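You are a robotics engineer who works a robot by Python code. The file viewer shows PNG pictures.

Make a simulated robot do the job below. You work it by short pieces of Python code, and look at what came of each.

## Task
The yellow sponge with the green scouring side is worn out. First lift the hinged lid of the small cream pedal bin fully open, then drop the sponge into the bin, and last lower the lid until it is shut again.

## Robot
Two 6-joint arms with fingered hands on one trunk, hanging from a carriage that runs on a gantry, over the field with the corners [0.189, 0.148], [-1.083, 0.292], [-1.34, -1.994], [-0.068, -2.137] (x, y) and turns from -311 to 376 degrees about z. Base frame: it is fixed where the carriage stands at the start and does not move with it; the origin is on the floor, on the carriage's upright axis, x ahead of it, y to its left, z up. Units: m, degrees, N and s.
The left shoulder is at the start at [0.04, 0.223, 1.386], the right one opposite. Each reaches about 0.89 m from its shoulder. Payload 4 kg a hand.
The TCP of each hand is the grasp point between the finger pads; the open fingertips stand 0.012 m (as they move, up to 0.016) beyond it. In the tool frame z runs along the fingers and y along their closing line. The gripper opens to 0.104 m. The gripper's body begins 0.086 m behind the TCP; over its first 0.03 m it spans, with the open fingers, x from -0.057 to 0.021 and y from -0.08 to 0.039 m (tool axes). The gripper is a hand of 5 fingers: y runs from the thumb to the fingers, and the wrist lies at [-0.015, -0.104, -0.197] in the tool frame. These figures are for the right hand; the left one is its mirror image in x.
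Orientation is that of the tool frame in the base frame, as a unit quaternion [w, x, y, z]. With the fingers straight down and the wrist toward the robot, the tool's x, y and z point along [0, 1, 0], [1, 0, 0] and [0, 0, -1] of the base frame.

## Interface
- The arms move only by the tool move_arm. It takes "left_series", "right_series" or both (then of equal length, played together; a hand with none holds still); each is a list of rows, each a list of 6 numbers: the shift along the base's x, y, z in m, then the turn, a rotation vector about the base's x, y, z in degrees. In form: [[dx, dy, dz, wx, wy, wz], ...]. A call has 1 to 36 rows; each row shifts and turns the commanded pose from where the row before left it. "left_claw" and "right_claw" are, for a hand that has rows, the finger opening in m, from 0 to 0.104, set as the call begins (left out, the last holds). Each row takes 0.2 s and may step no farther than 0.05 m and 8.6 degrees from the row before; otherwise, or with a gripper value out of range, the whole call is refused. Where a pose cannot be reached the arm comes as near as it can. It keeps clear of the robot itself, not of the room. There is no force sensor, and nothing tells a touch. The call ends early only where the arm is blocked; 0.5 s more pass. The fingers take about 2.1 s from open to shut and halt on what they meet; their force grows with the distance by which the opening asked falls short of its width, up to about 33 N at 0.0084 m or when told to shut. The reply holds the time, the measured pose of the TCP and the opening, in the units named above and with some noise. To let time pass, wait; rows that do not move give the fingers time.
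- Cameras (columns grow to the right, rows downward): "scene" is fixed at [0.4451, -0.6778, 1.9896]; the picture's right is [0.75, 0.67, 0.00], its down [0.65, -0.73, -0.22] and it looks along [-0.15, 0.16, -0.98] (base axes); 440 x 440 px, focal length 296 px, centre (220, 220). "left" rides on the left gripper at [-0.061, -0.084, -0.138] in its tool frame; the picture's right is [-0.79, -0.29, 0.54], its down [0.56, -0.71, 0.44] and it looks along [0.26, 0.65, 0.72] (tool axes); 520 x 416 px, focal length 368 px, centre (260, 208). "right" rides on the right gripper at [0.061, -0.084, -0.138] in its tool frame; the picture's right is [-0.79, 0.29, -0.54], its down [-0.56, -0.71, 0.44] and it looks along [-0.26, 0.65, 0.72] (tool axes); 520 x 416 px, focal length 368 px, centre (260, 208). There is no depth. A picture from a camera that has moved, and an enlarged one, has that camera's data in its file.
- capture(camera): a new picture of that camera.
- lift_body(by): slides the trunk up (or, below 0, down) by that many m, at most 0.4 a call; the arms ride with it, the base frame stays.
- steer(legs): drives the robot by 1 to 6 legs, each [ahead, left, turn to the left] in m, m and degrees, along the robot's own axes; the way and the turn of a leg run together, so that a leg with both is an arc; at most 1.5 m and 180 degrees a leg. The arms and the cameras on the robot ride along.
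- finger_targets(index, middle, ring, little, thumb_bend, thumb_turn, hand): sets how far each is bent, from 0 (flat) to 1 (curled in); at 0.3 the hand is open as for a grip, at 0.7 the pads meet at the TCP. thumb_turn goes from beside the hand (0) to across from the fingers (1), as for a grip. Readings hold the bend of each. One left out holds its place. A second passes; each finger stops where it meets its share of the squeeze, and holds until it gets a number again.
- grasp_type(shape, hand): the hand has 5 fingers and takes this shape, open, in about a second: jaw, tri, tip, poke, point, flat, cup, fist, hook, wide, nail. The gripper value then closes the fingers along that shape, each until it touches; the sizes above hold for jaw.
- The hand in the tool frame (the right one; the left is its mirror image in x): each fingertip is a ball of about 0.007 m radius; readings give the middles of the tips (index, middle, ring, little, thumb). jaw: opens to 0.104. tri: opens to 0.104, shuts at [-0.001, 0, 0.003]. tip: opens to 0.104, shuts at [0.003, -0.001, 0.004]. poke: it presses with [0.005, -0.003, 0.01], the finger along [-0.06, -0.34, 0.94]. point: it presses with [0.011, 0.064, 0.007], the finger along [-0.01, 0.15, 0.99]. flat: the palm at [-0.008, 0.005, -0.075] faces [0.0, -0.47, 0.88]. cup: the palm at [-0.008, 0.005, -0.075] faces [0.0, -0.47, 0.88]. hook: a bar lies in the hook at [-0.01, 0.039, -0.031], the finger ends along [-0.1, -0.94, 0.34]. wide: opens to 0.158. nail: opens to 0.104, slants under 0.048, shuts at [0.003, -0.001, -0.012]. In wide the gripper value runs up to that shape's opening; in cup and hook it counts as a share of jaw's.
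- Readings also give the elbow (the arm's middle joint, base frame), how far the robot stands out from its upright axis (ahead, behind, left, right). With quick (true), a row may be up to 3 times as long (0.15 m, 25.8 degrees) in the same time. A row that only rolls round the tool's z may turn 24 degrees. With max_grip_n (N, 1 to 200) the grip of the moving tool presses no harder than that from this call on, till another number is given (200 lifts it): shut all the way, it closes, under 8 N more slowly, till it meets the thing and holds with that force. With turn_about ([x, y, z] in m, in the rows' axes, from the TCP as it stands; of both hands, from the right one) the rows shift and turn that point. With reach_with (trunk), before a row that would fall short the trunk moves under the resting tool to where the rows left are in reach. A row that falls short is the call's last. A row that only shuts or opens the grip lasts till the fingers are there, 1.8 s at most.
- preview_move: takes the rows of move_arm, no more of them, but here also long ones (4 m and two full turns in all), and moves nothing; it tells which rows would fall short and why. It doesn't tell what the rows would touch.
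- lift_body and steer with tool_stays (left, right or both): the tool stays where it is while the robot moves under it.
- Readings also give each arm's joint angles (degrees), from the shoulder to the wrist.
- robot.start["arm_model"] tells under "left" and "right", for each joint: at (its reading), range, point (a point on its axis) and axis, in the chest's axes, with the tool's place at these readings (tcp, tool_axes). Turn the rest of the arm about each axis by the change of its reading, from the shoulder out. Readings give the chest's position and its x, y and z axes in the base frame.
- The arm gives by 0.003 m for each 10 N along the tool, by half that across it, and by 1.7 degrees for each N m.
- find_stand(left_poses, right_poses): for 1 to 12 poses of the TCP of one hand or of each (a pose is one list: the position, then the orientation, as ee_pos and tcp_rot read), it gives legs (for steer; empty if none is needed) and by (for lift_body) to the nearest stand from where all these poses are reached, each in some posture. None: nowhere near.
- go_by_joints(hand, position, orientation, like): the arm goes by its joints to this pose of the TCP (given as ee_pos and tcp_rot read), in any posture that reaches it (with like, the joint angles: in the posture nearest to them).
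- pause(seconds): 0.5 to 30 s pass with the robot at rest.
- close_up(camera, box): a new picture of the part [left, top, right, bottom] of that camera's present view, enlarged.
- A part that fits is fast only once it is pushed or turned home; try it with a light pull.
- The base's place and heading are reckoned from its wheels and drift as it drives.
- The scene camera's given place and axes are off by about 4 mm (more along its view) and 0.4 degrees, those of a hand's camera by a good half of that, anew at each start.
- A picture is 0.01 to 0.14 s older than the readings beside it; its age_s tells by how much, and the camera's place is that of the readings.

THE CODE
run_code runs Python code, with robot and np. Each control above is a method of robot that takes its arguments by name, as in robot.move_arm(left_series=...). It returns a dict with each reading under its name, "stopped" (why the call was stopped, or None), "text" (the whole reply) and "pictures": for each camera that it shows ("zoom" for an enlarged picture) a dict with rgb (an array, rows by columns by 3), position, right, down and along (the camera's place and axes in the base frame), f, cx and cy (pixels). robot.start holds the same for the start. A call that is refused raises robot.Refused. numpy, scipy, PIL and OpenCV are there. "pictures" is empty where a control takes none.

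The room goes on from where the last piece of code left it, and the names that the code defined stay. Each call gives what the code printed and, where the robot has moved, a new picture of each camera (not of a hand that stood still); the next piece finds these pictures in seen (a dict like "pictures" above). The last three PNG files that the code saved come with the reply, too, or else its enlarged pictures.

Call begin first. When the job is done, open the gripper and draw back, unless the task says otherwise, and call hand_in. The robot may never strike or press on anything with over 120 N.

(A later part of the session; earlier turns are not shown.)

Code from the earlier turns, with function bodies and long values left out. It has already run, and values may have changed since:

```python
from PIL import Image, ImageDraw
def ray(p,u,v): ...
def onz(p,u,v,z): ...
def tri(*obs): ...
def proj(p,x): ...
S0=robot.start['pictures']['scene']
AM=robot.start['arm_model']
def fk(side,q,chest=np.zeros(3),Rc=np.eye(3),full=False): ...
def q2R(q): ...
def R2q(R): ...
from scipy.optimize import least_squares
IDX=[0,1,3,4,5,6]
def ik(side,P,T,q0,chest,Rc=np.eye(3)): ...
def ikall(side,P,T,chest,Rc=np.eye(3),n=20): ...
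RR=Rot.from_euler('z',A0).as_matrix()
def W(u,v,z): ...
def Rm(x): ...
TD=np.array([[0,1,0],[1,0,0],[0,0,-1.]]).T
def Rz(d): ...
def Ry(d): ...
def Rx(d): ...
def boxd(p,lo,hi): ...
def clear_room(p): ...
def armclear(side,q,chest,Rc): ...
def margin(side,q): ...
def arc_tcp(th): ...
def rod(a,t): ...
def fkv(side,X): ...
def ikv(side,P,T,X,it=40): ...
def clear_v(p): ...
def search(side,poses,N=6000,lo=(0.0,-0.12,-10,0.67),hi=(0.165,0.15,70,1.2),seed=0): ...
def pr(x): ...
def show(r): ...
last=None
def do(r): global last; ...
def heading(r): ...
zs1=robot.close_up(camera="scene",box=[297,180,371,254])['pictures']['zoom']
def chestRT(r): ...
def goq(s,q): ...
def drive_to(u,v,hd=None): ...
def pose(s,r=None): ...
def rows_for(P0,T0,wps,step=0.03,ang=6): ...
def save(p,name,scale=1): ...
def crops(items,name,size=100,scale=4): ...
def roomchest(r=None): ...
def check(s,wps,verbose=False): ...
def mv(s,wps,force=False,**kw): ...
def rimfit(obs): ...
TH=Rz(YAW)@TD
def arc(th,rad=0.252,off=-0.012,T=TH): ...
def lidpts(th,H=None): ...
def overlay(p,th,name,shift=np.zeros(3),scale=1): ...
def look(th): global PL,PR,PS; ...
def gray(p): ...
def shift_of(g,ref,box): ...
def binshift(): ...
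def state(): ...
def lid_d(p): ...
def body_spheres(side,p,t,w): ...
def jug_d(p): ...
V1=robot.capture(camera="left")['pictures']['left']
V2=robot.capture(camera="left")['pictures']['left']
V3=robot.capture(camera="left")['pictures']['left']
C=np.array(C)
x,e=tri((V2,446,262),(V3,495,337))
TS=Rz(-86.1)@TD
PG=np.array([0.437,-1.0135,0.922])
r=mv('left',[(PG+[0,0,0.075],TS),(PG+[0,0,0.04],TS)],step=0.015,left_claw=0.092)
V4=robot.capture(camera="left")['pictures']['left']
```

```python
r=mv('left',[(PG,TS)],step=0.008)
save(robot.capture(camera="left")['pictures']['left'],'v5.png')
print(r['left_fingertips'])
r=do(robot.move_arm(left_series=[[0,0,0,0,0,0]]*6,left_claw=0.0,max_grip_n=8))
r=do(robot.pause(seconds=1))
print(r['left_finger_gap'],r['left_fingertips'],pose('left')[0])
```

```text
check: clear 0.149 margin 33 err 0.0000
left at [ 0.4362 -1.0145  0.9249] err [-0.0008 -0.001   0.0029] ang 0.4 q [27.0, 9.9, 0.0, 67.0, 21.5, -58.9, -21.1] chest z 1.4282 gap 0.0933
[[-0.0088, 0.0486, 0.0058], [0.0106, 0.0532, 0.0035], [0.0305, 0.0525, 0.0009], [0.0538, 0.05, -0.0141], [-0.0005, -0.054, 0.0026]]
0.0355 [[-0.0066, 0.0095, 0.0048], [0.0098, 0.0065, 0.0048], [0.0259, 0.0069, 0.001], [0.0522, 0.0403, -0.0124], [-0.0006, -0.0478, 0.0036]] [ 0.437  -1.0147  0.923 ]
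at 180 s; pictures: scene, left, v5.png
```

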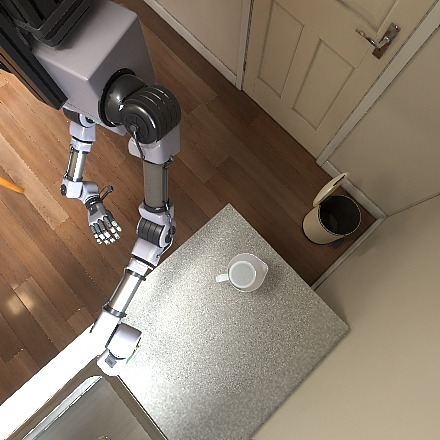

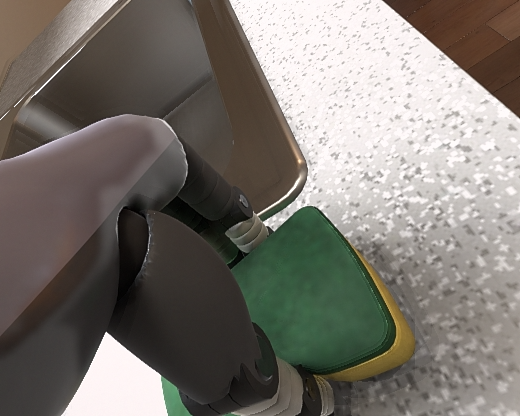

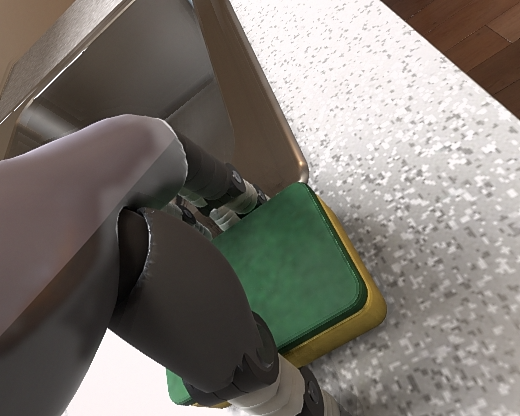

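```python
r=mv('left',[(PG+[0,0,0.03],TS)],step=0.008)
print(r['left_fingertips'])
r=mv('left',[(PG+[0,0,0.17],TS)],step=0.02)
r=do(robot.pause(seconds=2))
print(r['left_finger_gap'],r['left_fingertips'])
robot.close_up(camera="right",box=[230,60,430,220])
robot.close_up(camera="scene",box=[50,310,170,430])
```

```text
check: clear 0.156 margin 33 err 0.0000
left at [ 0.4371 -1.0121  0.9512] err [ 0.0001  0.0014 -0.0008] ang 0.1 q [26.4, 10.6, 0.0, 72.9, 21.0, -64.2, -18.9] chest z 1.4281 gap 0.0168
[[-0.0052, 0.0011, 0.0044], [0.0106, 0.0003, 0.0044], [0.0256, 0.0031, 0.001], [0.0522, 0.0403, -0.0124], [-0.0011, -0.0392, 0.003]]
check: clear 0.156 margin 29 err 0.0000
left at [ 0.4359 -1.0127  1.0927] err [-0.0011  0.0008  0.0007] ang 0.2 q [31.8, 13.0, 0.0, 89.9, 21.4, -85.5, -12.0] chest z 1.4281 gap 0.0168
0.0168 [[-0.0052, 0.0011, 0.0044], [0.0106, 0.0003, 0.0044], [0.0256, 0.0031, 0.001], [0.0522, 0.0403, -0.0124], [-0.0011, -0.0392, 0.003]]
at 189 s; pictures: scene, left, 165_zoom.png, 166_zoom.png
```

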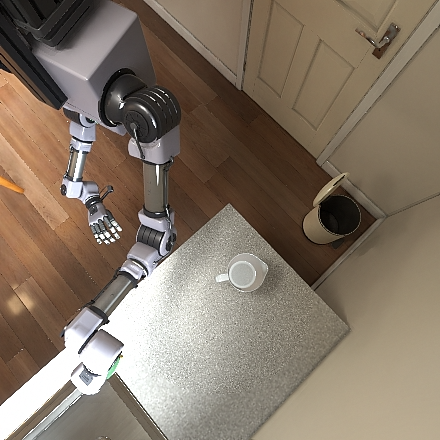

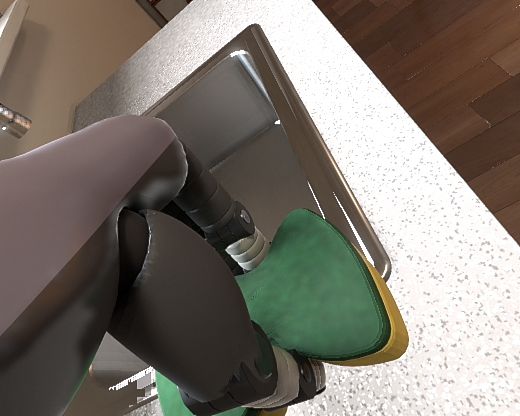

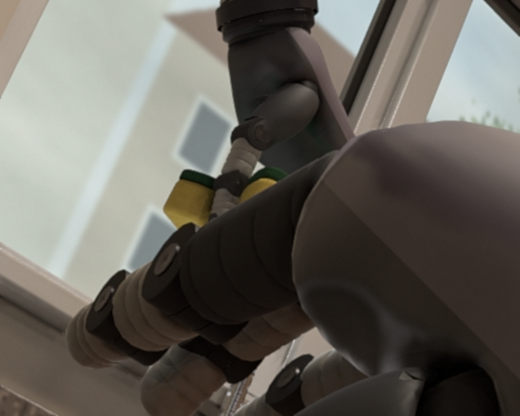

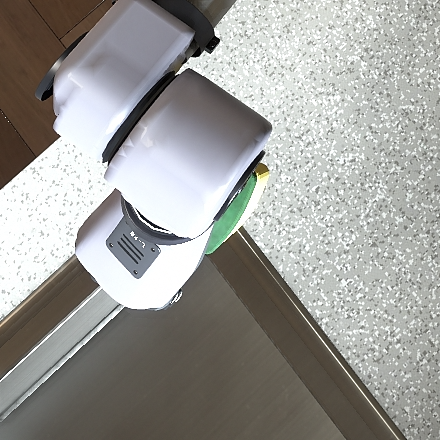

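```python
r=drive_to(-0.25,-0.52)
r=drive_to(-0.25,-0.15,-26);show(r)
def evaldrop(S,yaw,pitch,P):
    Rc=Rz(S[2]);ch=np.array(S)[[0,1,3]];T=Rz(yaw)@Ry(pitch)@TD
    X,e,ps=ikv('left',(Rc.T@(P-ch))[None],(Rc.T@T)[None],np.array([[0,15,85,0,-45,25.]]),40)
    w=ps@Rc.T+ch;sp=body_spheres('left',P[None],T[None],w)
    rg=np.array(AM['left']['range'])[IDX]
    return X[0].round(),round(e[0],4),round(min((lid_d(c)-r_)[0] for c,r_ in sp),3),round(min((clear_v(c)-r_)[0] for c,r_ in sp),3)
for zc in(1.03,1.07):
  for yaw in(0,-25,-45):
    for pitch in(20,30):
        print(zc,yaw,pitch,evaldrop([0.15,-0.035,-26,zc],yaw,pitch,np.array([0.705,0.165,0.395])))
```

```text
chest room [-0.2482 -0.5189  1.4287] hd -72.02826007538039 None
chest room [-0.251  -0.1486  1.4282] hd -24.702296637486263 None
stop None base [-0.268, -0.1163, -31.3] chest [-0.266, -0.1197, 1.4282]
left room [ 0.452  -0.1098  1.0926] q [31.8, 13.1, 0.0, 89.9, 21.6, -85.5, -12.0] gap 0.0168
right room [ 0.0451 -0.2025  0.8484] q [-12.8, -7.9, 0.0, 69.5, 106.2, -69.2, -122.2] gap 0.0973
1.03 0 20 (array([  3.,  17.,  74.,  11., -62.,  23.]), np.float64(0.0), np.float64(-0.022), np.float64(0.122))
1.03 0 30 (array([ 10.,  18.,  65.,  16., -70.,  19.]), np.float64(0.0), np.float64(-0.007), np.float64(0.12))
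1.03 -25 20 (array([  4.,  19.,  74.,  21., -61.,  -5.]), np.float64(0.0), np.float64(-0.016), np.float64(0.118))
1.03 -25 30 (array([ 12.,  18.,  64.,  19., -70.,  -7.]), np.float64(0.0), np.float64(-0.006), np.float64(0.117))
1.03 -45 20 (array([  5.,  20.,  72.,  29., -64., -28.]), np.float64(0.0), np.float64(-0.008), np.float64(0.122))
1.03 -45 30 (array([ 13.,  17.,  64.,  20., -71., -28.]), np.float64(0.0), np.float64(-0.004), np.float64(0.121))
1.07 0 20 (array([  6.,  16.,  62.,  10., -54.,  21.]), np.float64(0.0), np.float64(-0.005), np.float64(0.122))
1.07 0 30 (array([ 15.,  16.,  52.,  15., -61.,  16.]), np.float64(0.0), np.float64(0.018), np.float64(0.12))
1.07 -25 20 (array([  7.,  17.,  62.,  21., -54.,  -9.]), np.float64(0.0), np.float64(0.001), np.float64(0.118))
1.07 -25 30 (array([ 16.,  16.,  51.,  18., -61., -10.]), np.float64(0.0), np.float64(0.021), np.float64(0.117))
1.07 -45 20 (array([  9.,  18.,  60.,  29., -57., -33.]), np.float64(0.0), np.float64(0.008), np.float64(0.122))
1.07 -45 30 (array([ 17.,  15.,  50.,  20., -63., -31.]), np.float64(0.0), np.float64(0.023), np.float64(0.121))
at 197 s; pictures: scene, right, left
```

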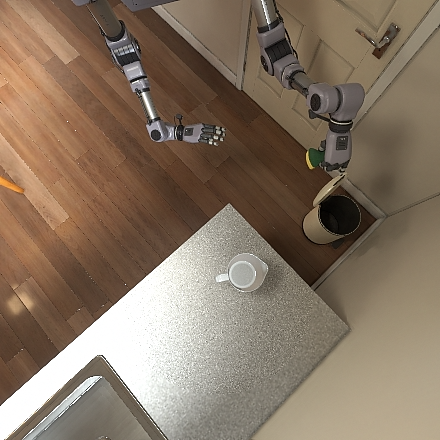

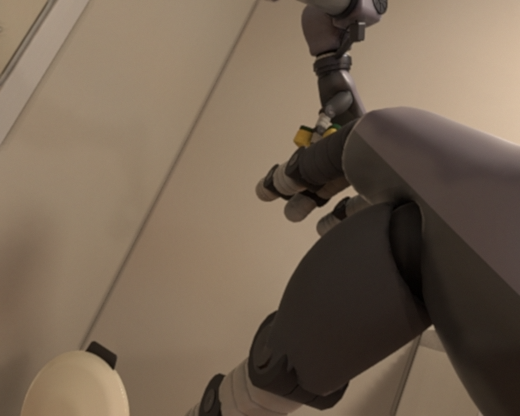

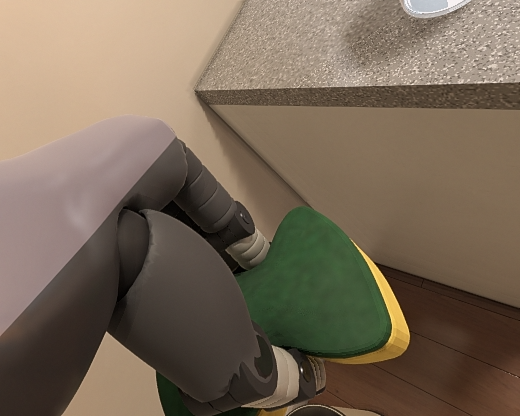

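```python
for zc in(1.10,1.12,1.14):
  for yaw in(0,-25):
    for pitch in(25,32):
        print(zc,yaw,pitch,evaldrop([0.15,-0.035,-24.7,zc],yaw,pitch,np.array([0.71,0.165,0.41])))
```

```text
1.1 0 25 (array([ 15.,  14.,  49.,  11., -54.,  16.]), np.float64(0.0), np.float64(0.029), np.float64(0.116))
1.1 0 32 (array([ 23.,  14.,  37.,  14., -56.,  12.]), np.float64(0.0), np.float64(0.054), np.float64(0.115))
1.1 -25 25 (array([ 17.,  15.,  48.,  18., -54., -13.]), np.float64(0.0), np.float64(0.036), np.float64(0.112))
1.1 -25 32 (array([ 25.,  14.,  34.,  16., -56., -14.]), np.float64(0.0), np.float64(0.06), np.float64(0.111))
1.12 0 25 (array([ 19.,  13.,  39.,  11., -48.,  15.]), np.float64(0.0), np.float64(0.043), np.float64(0.116))
1.12 0 32 (array([ 34.,  14.,  13.,  14., -44.,   8.]), np.float64(0.003), np.float64(0.083), np.float64(0.115))
1.12 -25 25 (array([ 21.,  14.,  37.,  19., -48., -15.]), np.float64(0.0), np.float64(0.05), np.float64(0.112))
1.12 -25 32 (array([ 32.,  13.,  18.,  16., -46., -18.]), np.float64(0.0116), np.float64(0.092), np.float64(0.111))
1.14 0 25 (array([ 27.,  13.,  21.,  12., -38.,  11.]), np.float64(0.0), np.float64(0.065), np.float64(0.116))
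1.14 0 32 (array([ 22.,  13.,  34.,  13., -52.,  12.]), np.float64(0.0493), np.float64(0.091), np.float64(0.115))
1.14 -25 25 (array([ 31.,  13.,  14.,  22., -36., -22.]), np.float64(0.0055), np.float64(0.077), np.float64(0.112))
1.14 -25 32 (array([ 39.,  12.,   2.,  16., -38., -21.]), np.float64(0.0688), np.float64(0.078), np.float64(0.111))
at 197 s; pictures: none, as the robot has not moved
```

```python
TDROP=Rz(-15)@Ry(32)@TD
ch,Rc=roomchest()
Pd=np.array([0.71,0.165,0.41])+(ch-np.array([0.15,-0.035,1.10]))
r=mv('left',[(Pd,TDROP)],step=0.03,ang=6)
r=drive_to(0.15,-0.035);show(r)
```

```text
check: clear 0.293 margin 30 err 0.0000
left at [0.3098 0.0489 0.7388] err [ 0.0008 -0.0025  0.0006] ang 0.2 q [24.8, 13.9, 0.0, 34.3, 15.1, -55.5, -3.9] chest z 1.4283 gap 0.0167
chest room [ 0.1434 -0.0329  1.4294] hd -24.450755003994452 None
stop None base [0.138, -0.0472, -31.0] chest [0.1388, -0.0487, 1.4294]
left room [0.7032 0.167  0.7392] q [24.6, 13.9, 0.0, 34.7, 14.9, -55.6, -3.8] gap 0.0167
right room [ 0.4398 -0.086   0.848 ] q [-12.8, -7.9, 0.0, 69.5, 106.2, -69.2, -122.2] gap 0.0973
at 205 s; pictures: scene, right, left
```

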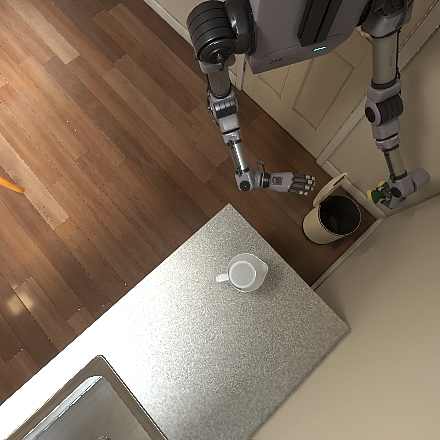

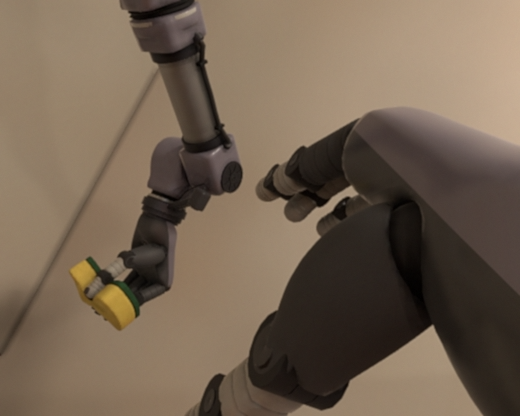

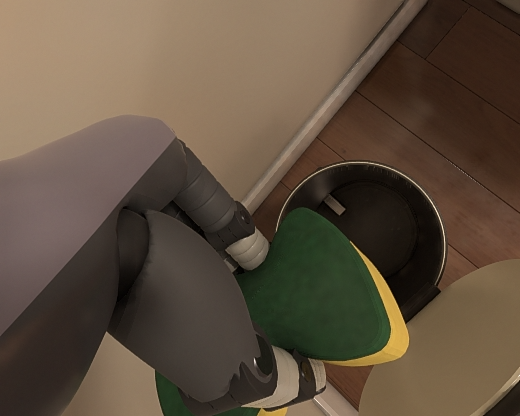

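```python
def ring_fit(p,guess,z=0.346,R0=0.117):
    g=gray(p);pts=[]
    c=np.array(guess,float)
    return c
p=seen['left']
def circ(p,uvs,z):
    w=np.array([Rm(onz(p,u,v,z))[:2] for u,v in uvs])
    s=least_squares(lambda x:np.hypot(*(w-x[:2]).T)-x[2],[0.68,0.17,0.12]);return s.x,s.fun.round(4)
print('now',circ(p,[(360,162),(445,250),(282,213),(421,188),(311,176),(438,287)],0.346))
print('before',circ(PL,[(380,209),(301,287),(464,275),(325,234),(435,229),(322,341)],0.346))
r=do(robot.lift_body(by=-0.18));show(r)
look(95.5)
```

```text
now (array([0.678 , 0.1715, 0.1207]), array([ 0.0006, -0.0021, -0.001 , -0.0001,  0.0008,  0.0018]))
before (array([0.6788, 0.169 , 0.1186]), array([ 0.0007,  0.0011,  0.0017, -0.0003, -0.0021, -0.0011]))
stop None base [0.1384, -0.0471, -31.0] chest [0.1395, -0.0486, 1.2494]
left room [0.7034 0.1679 0.5598] q [24.4, 13.9, 0.0, 34.9, 14.9, -55.7, -3.7] gap 0.0167
right room [ 0.4401 -0.0869  0.6689] q [-12.7, -7.9, 0.0, 69.3, 106.3, -69.2, -122.3] gap 0.0973
at 211 s; pictures: scene, right, left, l.png, r.png, s.png
```

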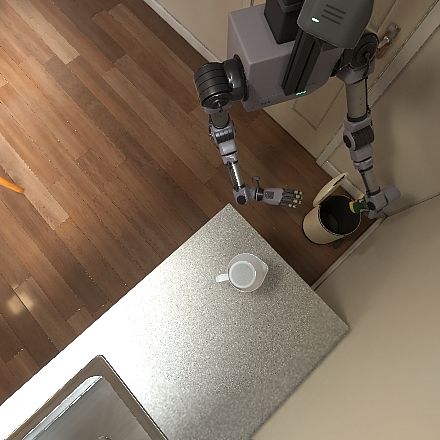

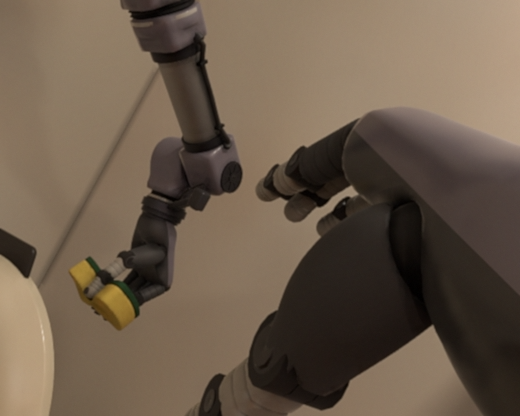

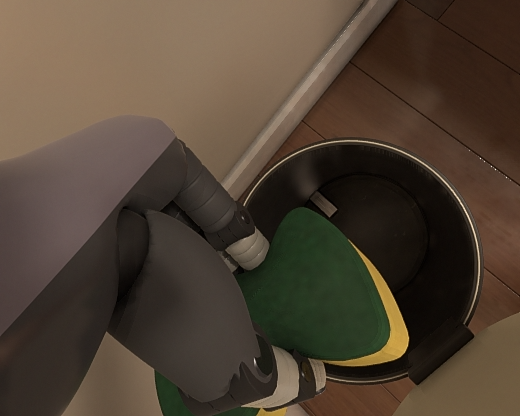

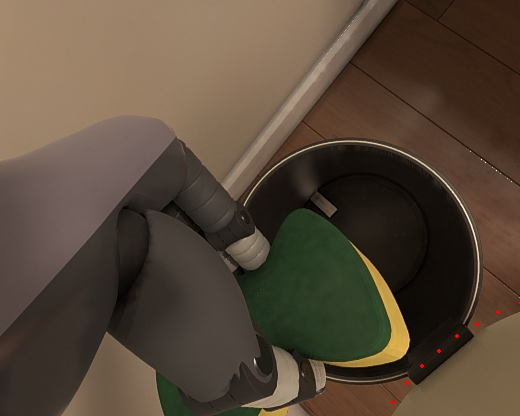

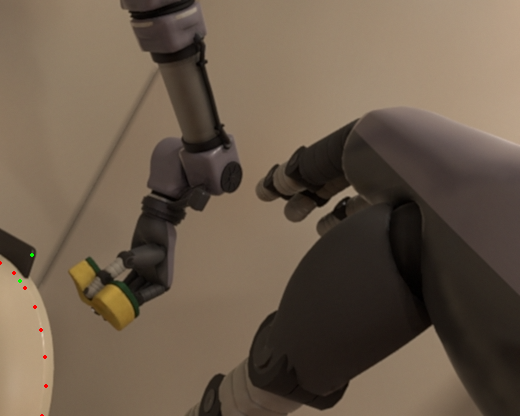

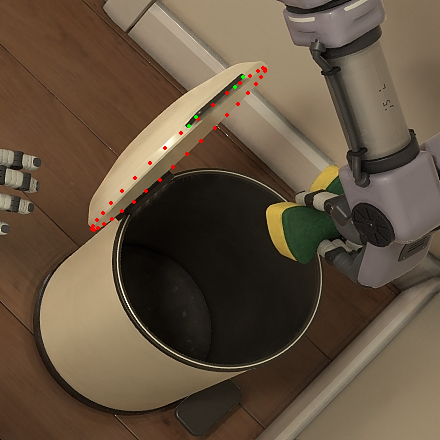

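```python
r=do(robot.lift_body(by=-0.15));show(r)
print(state())
look(95.5)
```

```text
stop None base [0.1384, -0.0471, -31.0] chest [0.1395, -0.0491, 1.1001]
left room [0.7041 0.169  0.4103] q [24.6, 14.0, 0.0, 34.6, 14.9, -55.5, -3.8] gap 0.0167
right room [ 0.4396 -0.0864  0.5197] q [-12.7, -7.9, 0.0, 69.2, 106.3, -69.2, -122.4] gap 0.0973
(array([ 0.0219, -0.17  ]), np.float64(110.41475412032003))
at 217 s; pictures: scene, right, left, l.png, r.png, s.png
```

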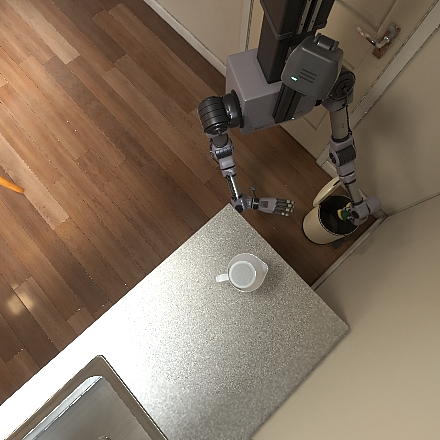

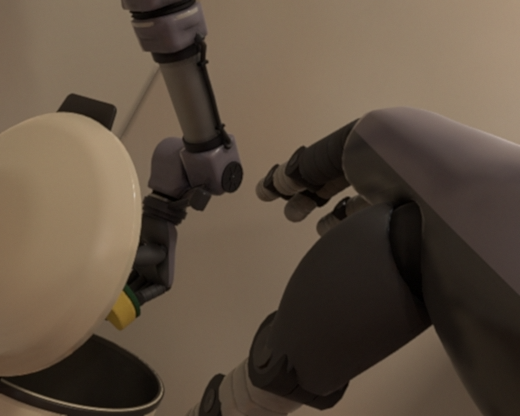

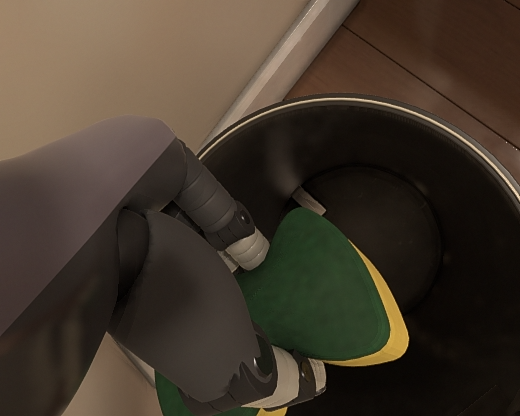

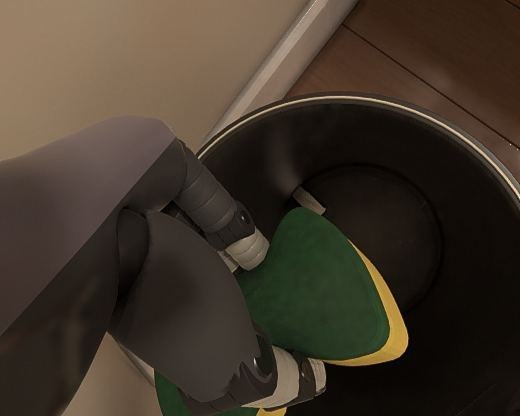

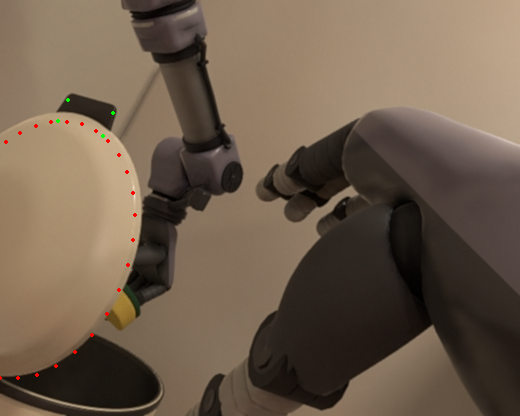

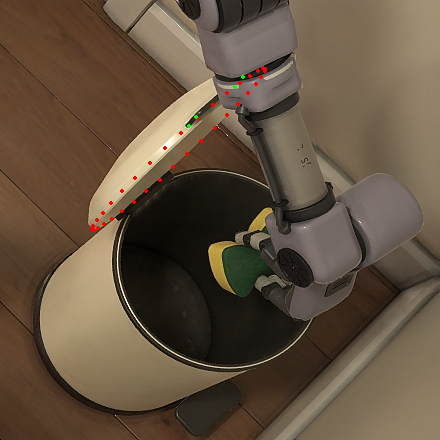

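```python
r=do(robot.move_arm(left_series=[[0,0,0,0,0,0]]*8,left_claw=0.104))
r=do(robot.pause(seconds=2))
print(r['left_finger_gap'],r['left_fingertips'])
robot.close_up(camera="scene",box=[295,160,385,250])
```

```text
0.0961 [[-0.0105, 0.0566, 0.0031], [0.0106, 0.0593, 0.0045], [0.0305, 0.059, 0.0001], [0.055, 0.0535, -0.0183], [0.0002, -0.0588, 0.0008]]
at 228 s; pictures: scene, left, 187_zoom.png
```

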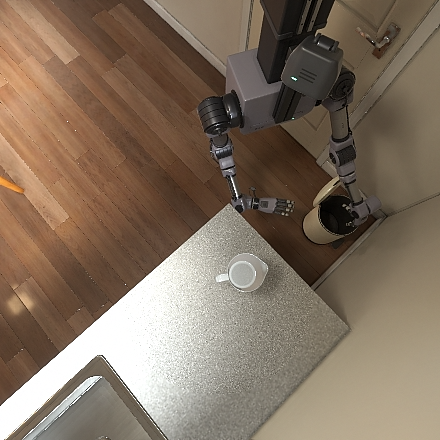

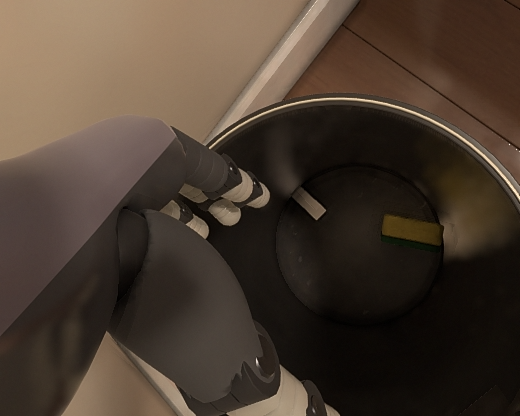

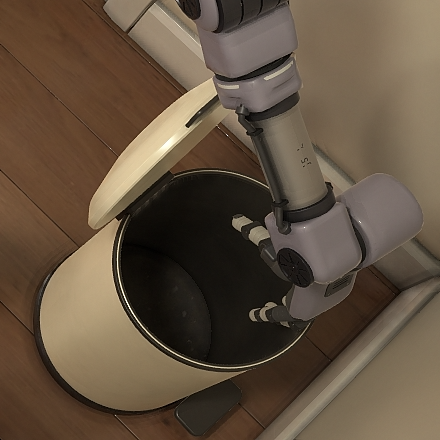

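```python
save(robot.close_up(camera="left",box=[260,150,470,330])['pictures']['zoom'],'in.png')
r=do(robot.lift_body(by=0.30));show(r)
r=mv('left',[(arc(91.5,0.247)+[0,0,0.31],TH)],step=0.03,ang=6)
r=do(robot.grasp_type(shape="hook",hand="left"));r=do(robot.pause(seconds=1.5));print(r['left_fingertips'])
r=do(robot.finger_targets(hand="left",little=0.3,thumb_bend=0.3));r=do(robot.pause(seconds=1.5))
r=do(robot.finger_targets(hand="left",thumb_bend=0.3,thumb_turn=1.0));r=do(robot.pause(seconds=2));print(r['left_fingertips'])
r=do(robot.lift_body(by=-0.22));show(r)
overlay(robot.capture(camera="left")['pictures']['left'],95.5,'l.png')
overlay(robot.capture(camera="right")['pictures']['right'],95.5,'r.png')
```

```text
stop None base [0.1384, -0.0471, -31.0] chest [0.1385, -0.0501, 1.3989]
left room [0.7022 0.1676 0.7085] q [24.6, 13.9, 0.0, 34.5, 14.9, -55.4, -3.8] gap 0.0961
right room [ 0.4397 -0.0857  0.8173] q [-12.7, -7.9, 0.0, 69.4, 106.3, -69.2, -122.3] gap 0.0973
check: clear 0.078 margin 19 err 0.0000
left at [0.5373 0.1686 0.893 ] err [ 0.0019 -0.0003  0.0008] ang 0.5 q [-37.8, 11.7, 0.0, 124.9, -12.0, -54.8, 36.4] chest z 1.399 gap 0.0961
[[-0.0092, 0.0331, -0.0152], [0.01, 0.0379, -0.0102], [0.0295, 0.0311, -0.0151], [0.0477, 0.0216, -0.0296], [-0.0489, 0.0497, -0.0419]]
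[[-0.0092, 0.0331, -0.0152], [0.01, 0.0379, -0.0102], [0.0295, 0.0311, -0.0151], [0.0489, 0.0297, -0.015], [-0.0662, -0.0559, -0.0179]]
stop None base [0.1384, -0.0471, -31.0] chest [0.1383, -0.049, 1.1818]
left room [0.5357 0.1702 0.6709] q [-37.7, 11.7, 0.0, 124.4, -12.0, -54.4, 36.5] gap 0.0803
right room [ 0.4407 -0.0882  0.5984] q [-12.4, -7.8, 0.0, 68.6, 106.5, -69.3, -122.7] gap 0.0973
at 251 s; pictures: scene, right, left, in.png, l.png, r.png
```

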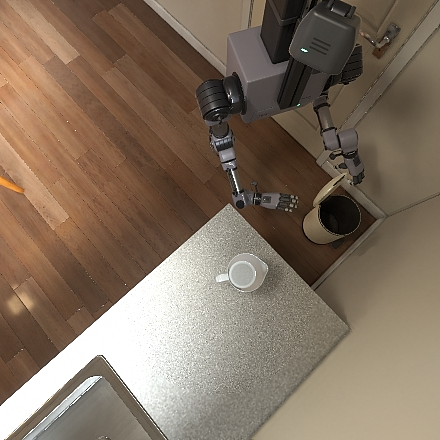

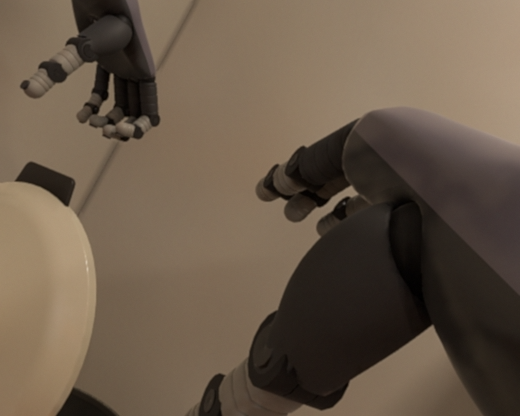

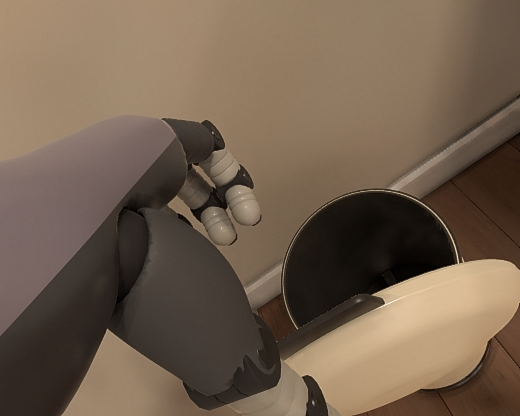

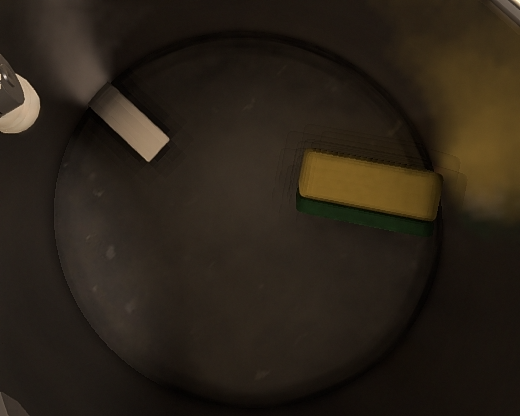

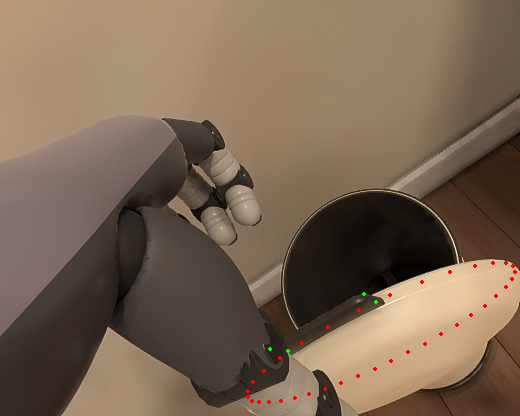

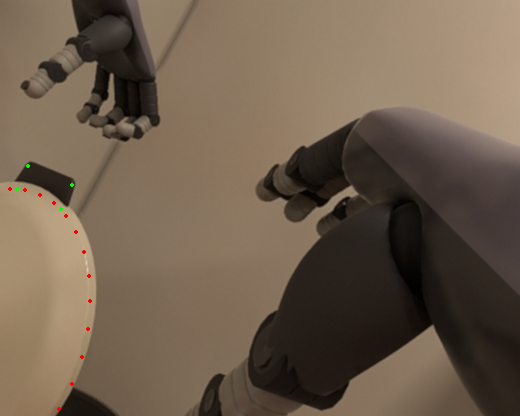

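```python
r=do(robot.pause(seconds=1));print(r['left_fingertips'])
ft=np.array(r['left_fingertips'])
assert abs(ft[4,0])<0.006 and ft[4,1]<-0.05 and abs(ft[0,1]-0.033)<0.005
r=do(robot.lift_body(by=-0.088));show(r)
r=mv('left',[(arc(92,0.247),TH)],step=0.005)
print(state())
look(95.5)
```

```text
[[-0.0092, 0.0331, -0.0152], [0.01, 0.0379, -0.0102], [0.0295, 0.0311, -0.0151], [0.0489, 0.0297, -0.015], [0.0006, -0.0596, 0.0018]]
stop None base [0.1384, -0.0471, -31.0] chest [0.1391, -0.0485, 1.0902]
left room [0.5372 0.1695 0.5838] q [-37.7, 11.7, 0.0, 124.8, -11.9, -54.8, 36.4] gap 0.0799
right room [ 0.4393 -0.0864  0.5099] q [-12.9, -7.9, 0.0, 69.7, 106.2, -69.2, -122.1] gap 0.0973
check: clear 0.123 margin 19 err 0.0000
left at [0.5322 0.1675 0.5826] err [-0.0009 -0.0016  0.0003] ang 0.4 q [-37.9, 11.3, 0.0, 125.1, -11.6, -55.4, 35.9] chest z 1.0902 gap 0.0799
(array([ 0.0974, -0.1342]), np.float64(109.6051281035367))
at 258 s; pictures: scene, right, left, l.png, r.png, s.png
```

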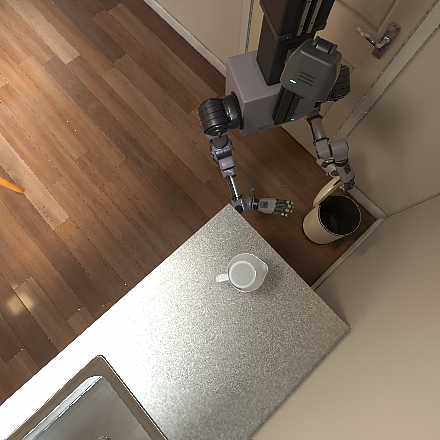

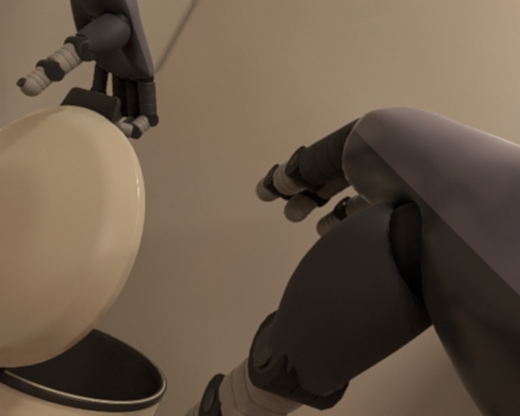

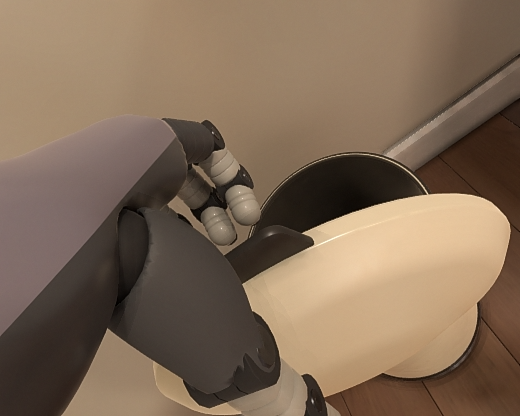

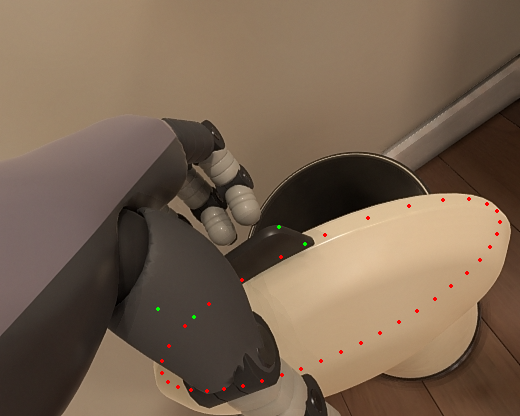

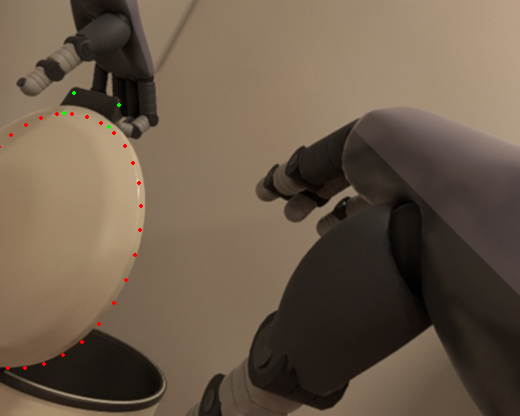

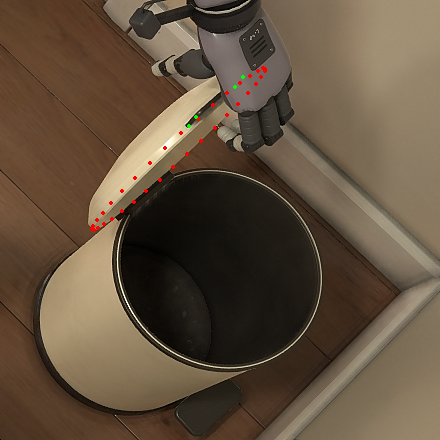

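```python
r=do(robot.finger_targets(hand="left",little=0.3,thumb_bend=0.6));r=do(robot.pause(seconds=5));print(r['left_fingertips'])
r=mv('left',[(arc(t,0.247),TH) for t in np.arange(90.5,74,-1.5)],step=0.015)
print(r['left_fingertips'],state())
look(75.5)
```

```text
[[-0.0092, 0.0331, -0.0152], [0.01, 0.0379, -0.0102], [0.0295, 0.0311, -0.0151], [0.0501, 0.0339, -0.0132], [-0.0002, -0.0209, 0.0023]]
check: clear 0.097 margin 19 err 0.0000
left at [0.6022 0.1671 0.5717] err [-0.001   0.0005  0.0006] ang 0.4 q [-27.0, 16.3, 0.0, 116.5, -6.5, -56.9, 36.2] chest z 1.0902 gap 0.0424
Traceback (most recent call last):
  File "code51", line 4, in <module>
    print(r['left_fingertips'],state())
                               ~~~~~^^
  File "code31", line 6, in state
    return s,50+(np.arange(i-2,i+3)*w).sum()/w.sum()
                 ~~~~~~~~~~~~~~~~~~^~
ValueError: operands could not be broadcast together with shapes (5,) (3,)
at 269 s; pictures: scene, left, 213_zoom.png
```

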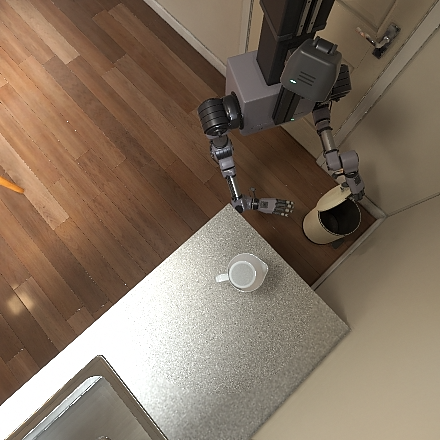

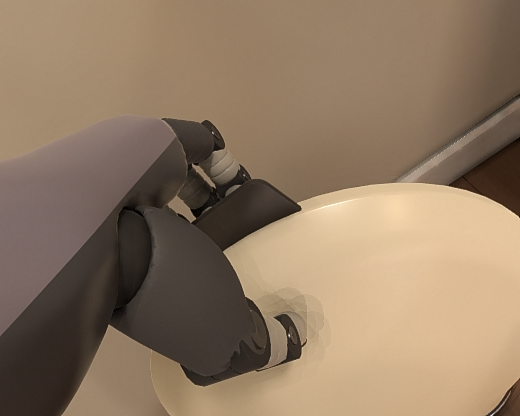

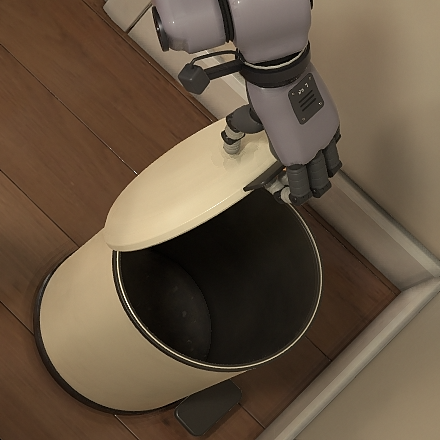

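```python
def settle(n=8):
    prev=None
    for i in range(n):
        r=do(robot.pause(seconds=1.0));f=np.array(r['left_fingertips'])
        if prev is not None and np.abs(f-prev).max()<0.001: break
        prev=f
    print(r['left_fingertips']);return r
do(robot.finger_targets(hand="left",thumb_bend=0.3));settle()
do(robot.finger_targets(hand="left",thumb_bend=0.3,thumb_turn=0.1));settle()
do(robot.finger_targets(hand="left",thumb_bend=0.65,thumb_turn=0.1));settle()
r=mv('left',[(arc(t,0.248),TH) for t in (72,69,66,63)],step=0.015)
look(63)
```

```text
[[-0.0092, 0.0331, -0.0152], [0.01, 0.0379, -0.0102], [0.0295, 0.0311, -0.0151], [0.0501, 0.0339, -0.0132], [0.0004, -0.0588, 0.0016]]
[[-0.0092, 0.0331, -0.0152], [0.01, 0.0379, -0.0102], [0.0295, 0.0311, -0.0151], [0.0501, 0.0339, -0.0132], [-0.105, -0.0344, -0.0658]]
[[-0.0092, 0.0331, -0.0152], [0.01, 0.0379, -0.0102], [0.0295, 0.0311, -0.0151], [0.0501, 0.0339, -0.0132], [-0.0933, 0.0016, -0.0519]]
check: clear 0.093 margin 30 err 0.0000
left at [0.6517 0.1669 0.5523] err [-0.0014  0.002   0.0018] ang 0.5 q [-18.1, 17.2, 0.0, 106.8, -2.9, -56.2, 33.5] chest z 1.0902 gap 0.0811
at 292 s; pictures: scene, left, l.png, r.png, s.png
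```

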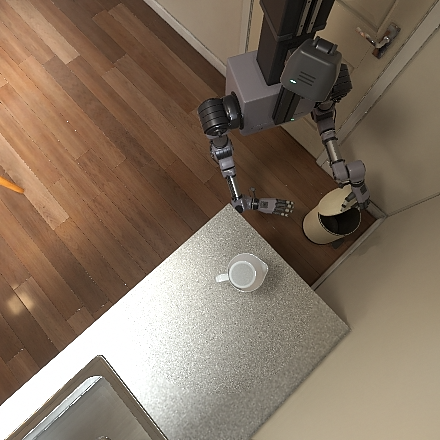

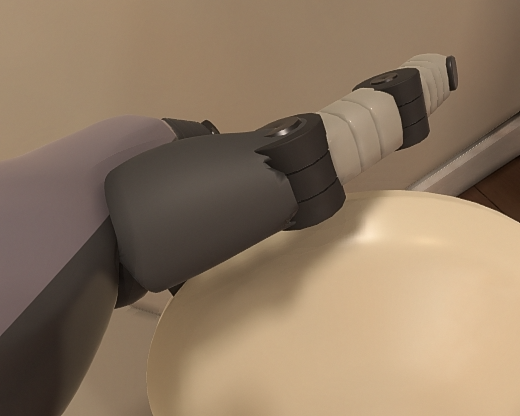

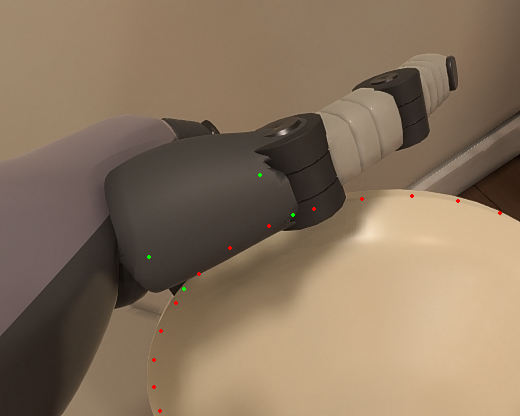

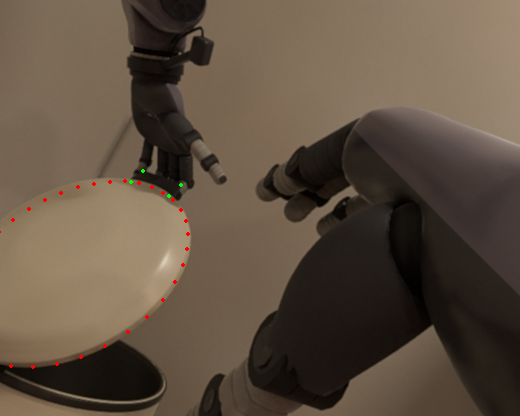

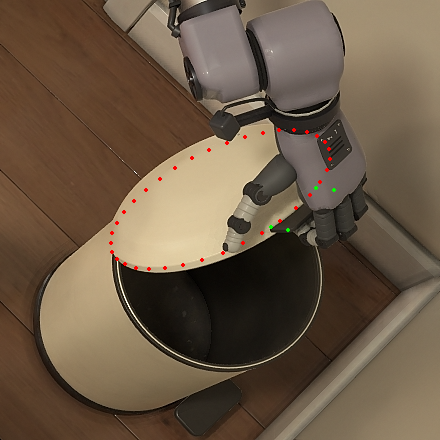

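```python
r=mv('left',[(arc(t,0.249),TH) for t in range(60,44,-3)],step=0.015)
ch,Rc=roomchest();q=np.array(last['left_joint angles']);cs=[]
for dz in(-0.04,-0.08,-0.12):
    q,e=ik('left',arc(45,0.249),TH,q,ch+[0,0,dz],Rc);cs.append(armclear('left',q,ch+[0,0,dz],Rc))
print(cs);assert min(cs)>0.06
r=do(robot.lift_body(by=-0.12,tool_stays="left"));show(r)
r=mv('left',[(arc(t,0.249+0.004*(45-t)/33),TH) for t in range(42,11,-3)],step=0.015)
print(r['left_fingertips'])
look(12)
```

```text
check: clear 0.097 margin 39 err 0.0000
left at [0.7154 0.1597 0.5022] err [ 0.0011 -0.003  -0.0004] ang 0.2 q [-6.0, 15.4, 0.0, 86.8, -2.0, -47.1, 29.6] chest z 1.0902 gap 0.0811
[np.float64(0.12849533656431822), np.float64(0.1267212265007864), np.float64(0.13031650297862285)]
stop None base [0.1384, -0.0471, -31.0] chest [0.1394, -0.0491, 0.9705]
left room [0.7139 0.1583 0.5024] q [-8.1, 22.8, 0.0, 109.7, 4.0, -67.9, 32.1] gap 0.0811
right room [ 0.4395 -0.0865  0.3901] q [-12.9, -7.9, 0.0, 69.7, 106.2, -69.2, -122.1] gap 0.0973
check: clear 0.135 margin 37 err 0.0000
left at [0.7819 0.1613 0.3745] err [ 0.0023  0.0008 -0.0014] ang 0.2 q [6.0, 16.4, 0.0, 71.9, 1.8, -43.8, 24.8] chest z 0.9705 gap 0.0811
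[[-0.0092, 0.0331, -0.0152], [0.01, 0.0379, -0.0102], [0.0295, 0.0311, -0.0151], [0.0501, 0.0339, -0.0132], [-0.0932, 0.0022, -0.0522]]
at 303 s; pictures: scene, right, left, l.png, r.png, s.png
```

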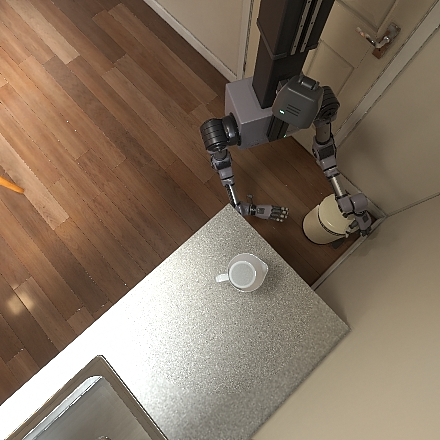

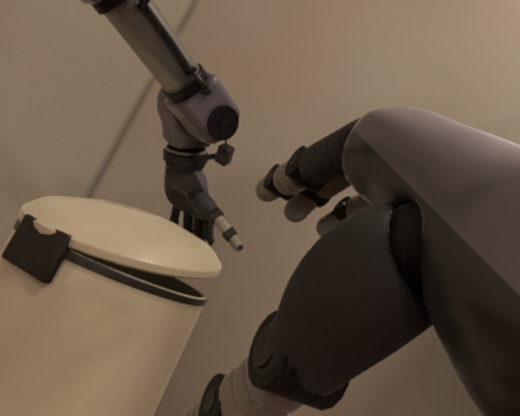

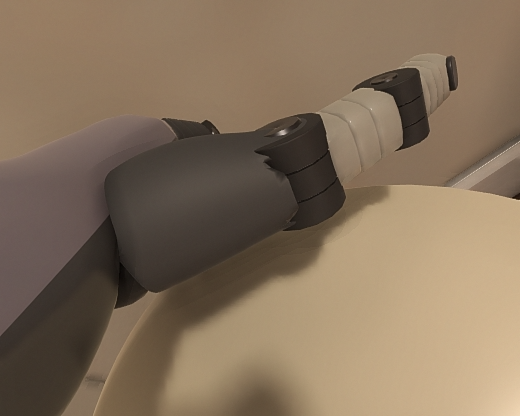

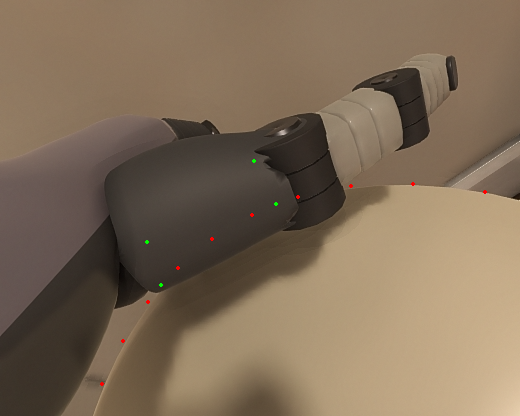

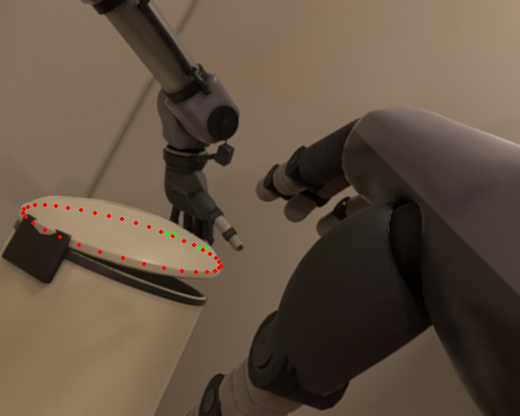

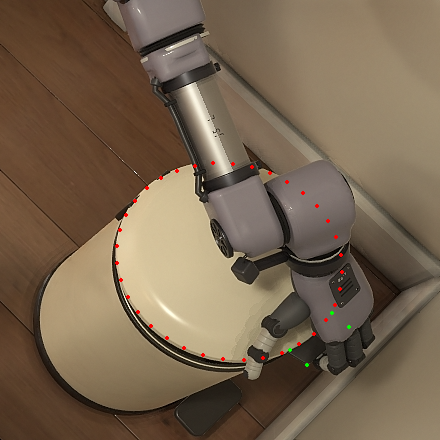

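```python
r=mv('left',[(arc(t,0.253),TH) for t in (9,6,4,2,1,0)]+[(arc(0,0.253,-0.017),TH)],step=0.006)
print(r['left_fingertips'])
r=mv('left',[(arc(0,0.283,-0.017),TH)],step=0.008)
print(r['left_fingertips'])
save(robot.close_up(camera="right",box=[0,120,260,328])['pictures']['zoom'],'r.png')
save(robot.close_up(camera="scene",box=[295,175,385,265])['pictures']['zoom'],'s.png')
```

```text
check: clear 0.176 margin 37 err 0.0000
left at [0.7823 0.1593 0.319 ] err [-0.0003 -0.001   0.001 ] ang 0.3 q [10.9, 13.8, 0.0, 55.0, -1.2, -31.9, 25.1] chest z 0.9705 gap 0.0816
[[-0.0086, 0.0342, -0.0163], [0.01, 0.0379, -0.0102], [0.0293, 0.0321, -0.0155], [0.0501, 0.0339, -0.0132], [-0.0932, 0.0022, -0.0522]]
check: clear 0.146 margin 37 err 0.0000
left at [0.8106 0.1608 0.3166] err [-0.002   0.0015 -0.0014] ang 0.3 q [18.1, 14.1, 0.0, 44.5, 0.2, -28.3, 22.4] chest z 0.9705 gap 0.0812
[[-0.0086, 0.0327, -0.0165], [0.01, 0.0379, -0.0102], [0.0294, 0.0312, -0.0154], [0.0501, 0.0339, -0.0132], [-0.0932, 0.0022, -0.0522]]
at 310 s; pictures: scene, left, r.png, s.png
```

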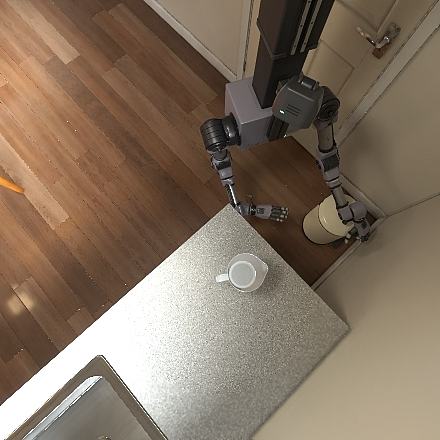

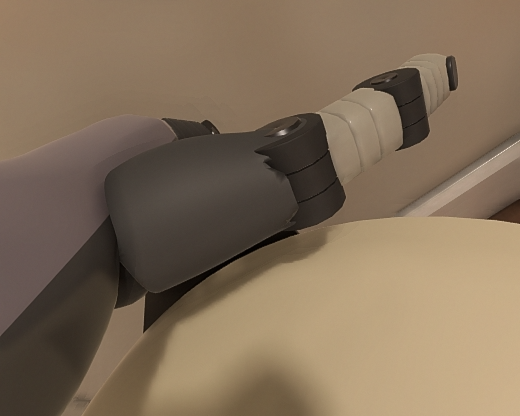

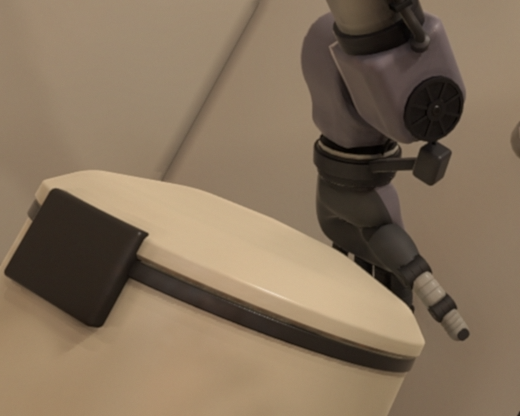

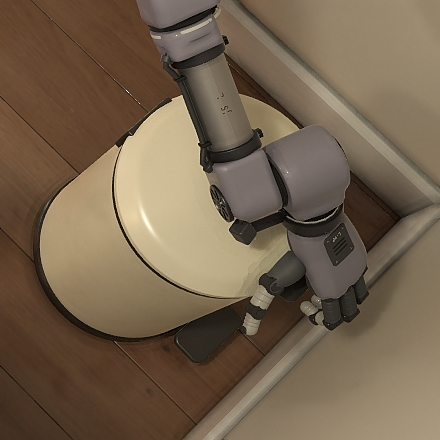

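```python
P=arc(0,0.285,-0.017)
r=mv('left',[(P,TH),(P+[0,0,0.07],TH)],step=0.01)
r=mv('left',[([0.72,0.16,0.48],TH)],step=0.025)
save(robot.close_up(camera="right",box=[0,120,260,328])['pictures']['zoom'],'r.png')
r=do(robot.lift_body(by=0.35))
r=do(robot.grasp_type(shape="jaw",hand="left"))
r=drive_to(-0.15,-0.10);show(r)
r=do(robot.pause(seconds=2))
zs2=robot.close_up(camera="scene",box=[297,180,371,254])['pictures']['zoom']
g1,g2=gray(zs1),gray(zs2)
for n,bx in(('lid edge',(200,60,400,200)),('tab',(310,265,400,345)),('foot',(20,250,150,395)),('pedal',(190,335,290,420))): print(n,shift_of(g2,g1,bx))
Image.fromarray(np.hstack([zs1['rgb'],zs2['rgb']])).save('cmp.png')
S2=robot.capture(camera="scene")['pictures']['scene']
print('jug',shift_of(gray(S2),gray(S0),(215,250,272,296)))
```

```text
check: clear 0.144 margin 37 err 0.0000
left at [0.8156 0.1593 0.3895] err [0.001  0.0001 0.0015] ang 0.2 q [12.0, 17.0, 0.0, 66.8, 3.6, -44.7, 22.1] chest z 0.9705 gap 0.0812
check: clear 0.140 margin 39 err 0.0000
left at [0.7211 0.1603 0.4802] err [0.0011 0.0003 0.0002] ang 0.2 q [-7.1, 21.2, 0.0, 104.9, 2.9, -64.1, 30.9] chest z 0.9705 gap 0.0812
chest room [-0.1478 -0.1023  1.3215] hd -24.697390760922005 None
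stop None base [-0.1569, -0.0837, -31.0] chest [-0.1583, -0.0852, 1.3215]
left room [0.4308 0.0872 0.8289] q [-7.0, 21.2, 0.0, 104.7, 3.0, -64.0, 30.8] gap 0.098
right room [ 0.1493 -0.1573  0.7404] q [-12.7, -7.9, 0.0, 69.3, 106.3, -69.2, -122.3] gap 0.0973
lid edge [ 0.1064 -0.1511]
tab [-0.2166 -0.2196]
foot [ 0.0962 -0.1848]
pedal [-0.2035 -0.1732]
jug [0.0115 0.0011]
at 327 s; pictures: scene, right, left, r.png, cmp.png
```

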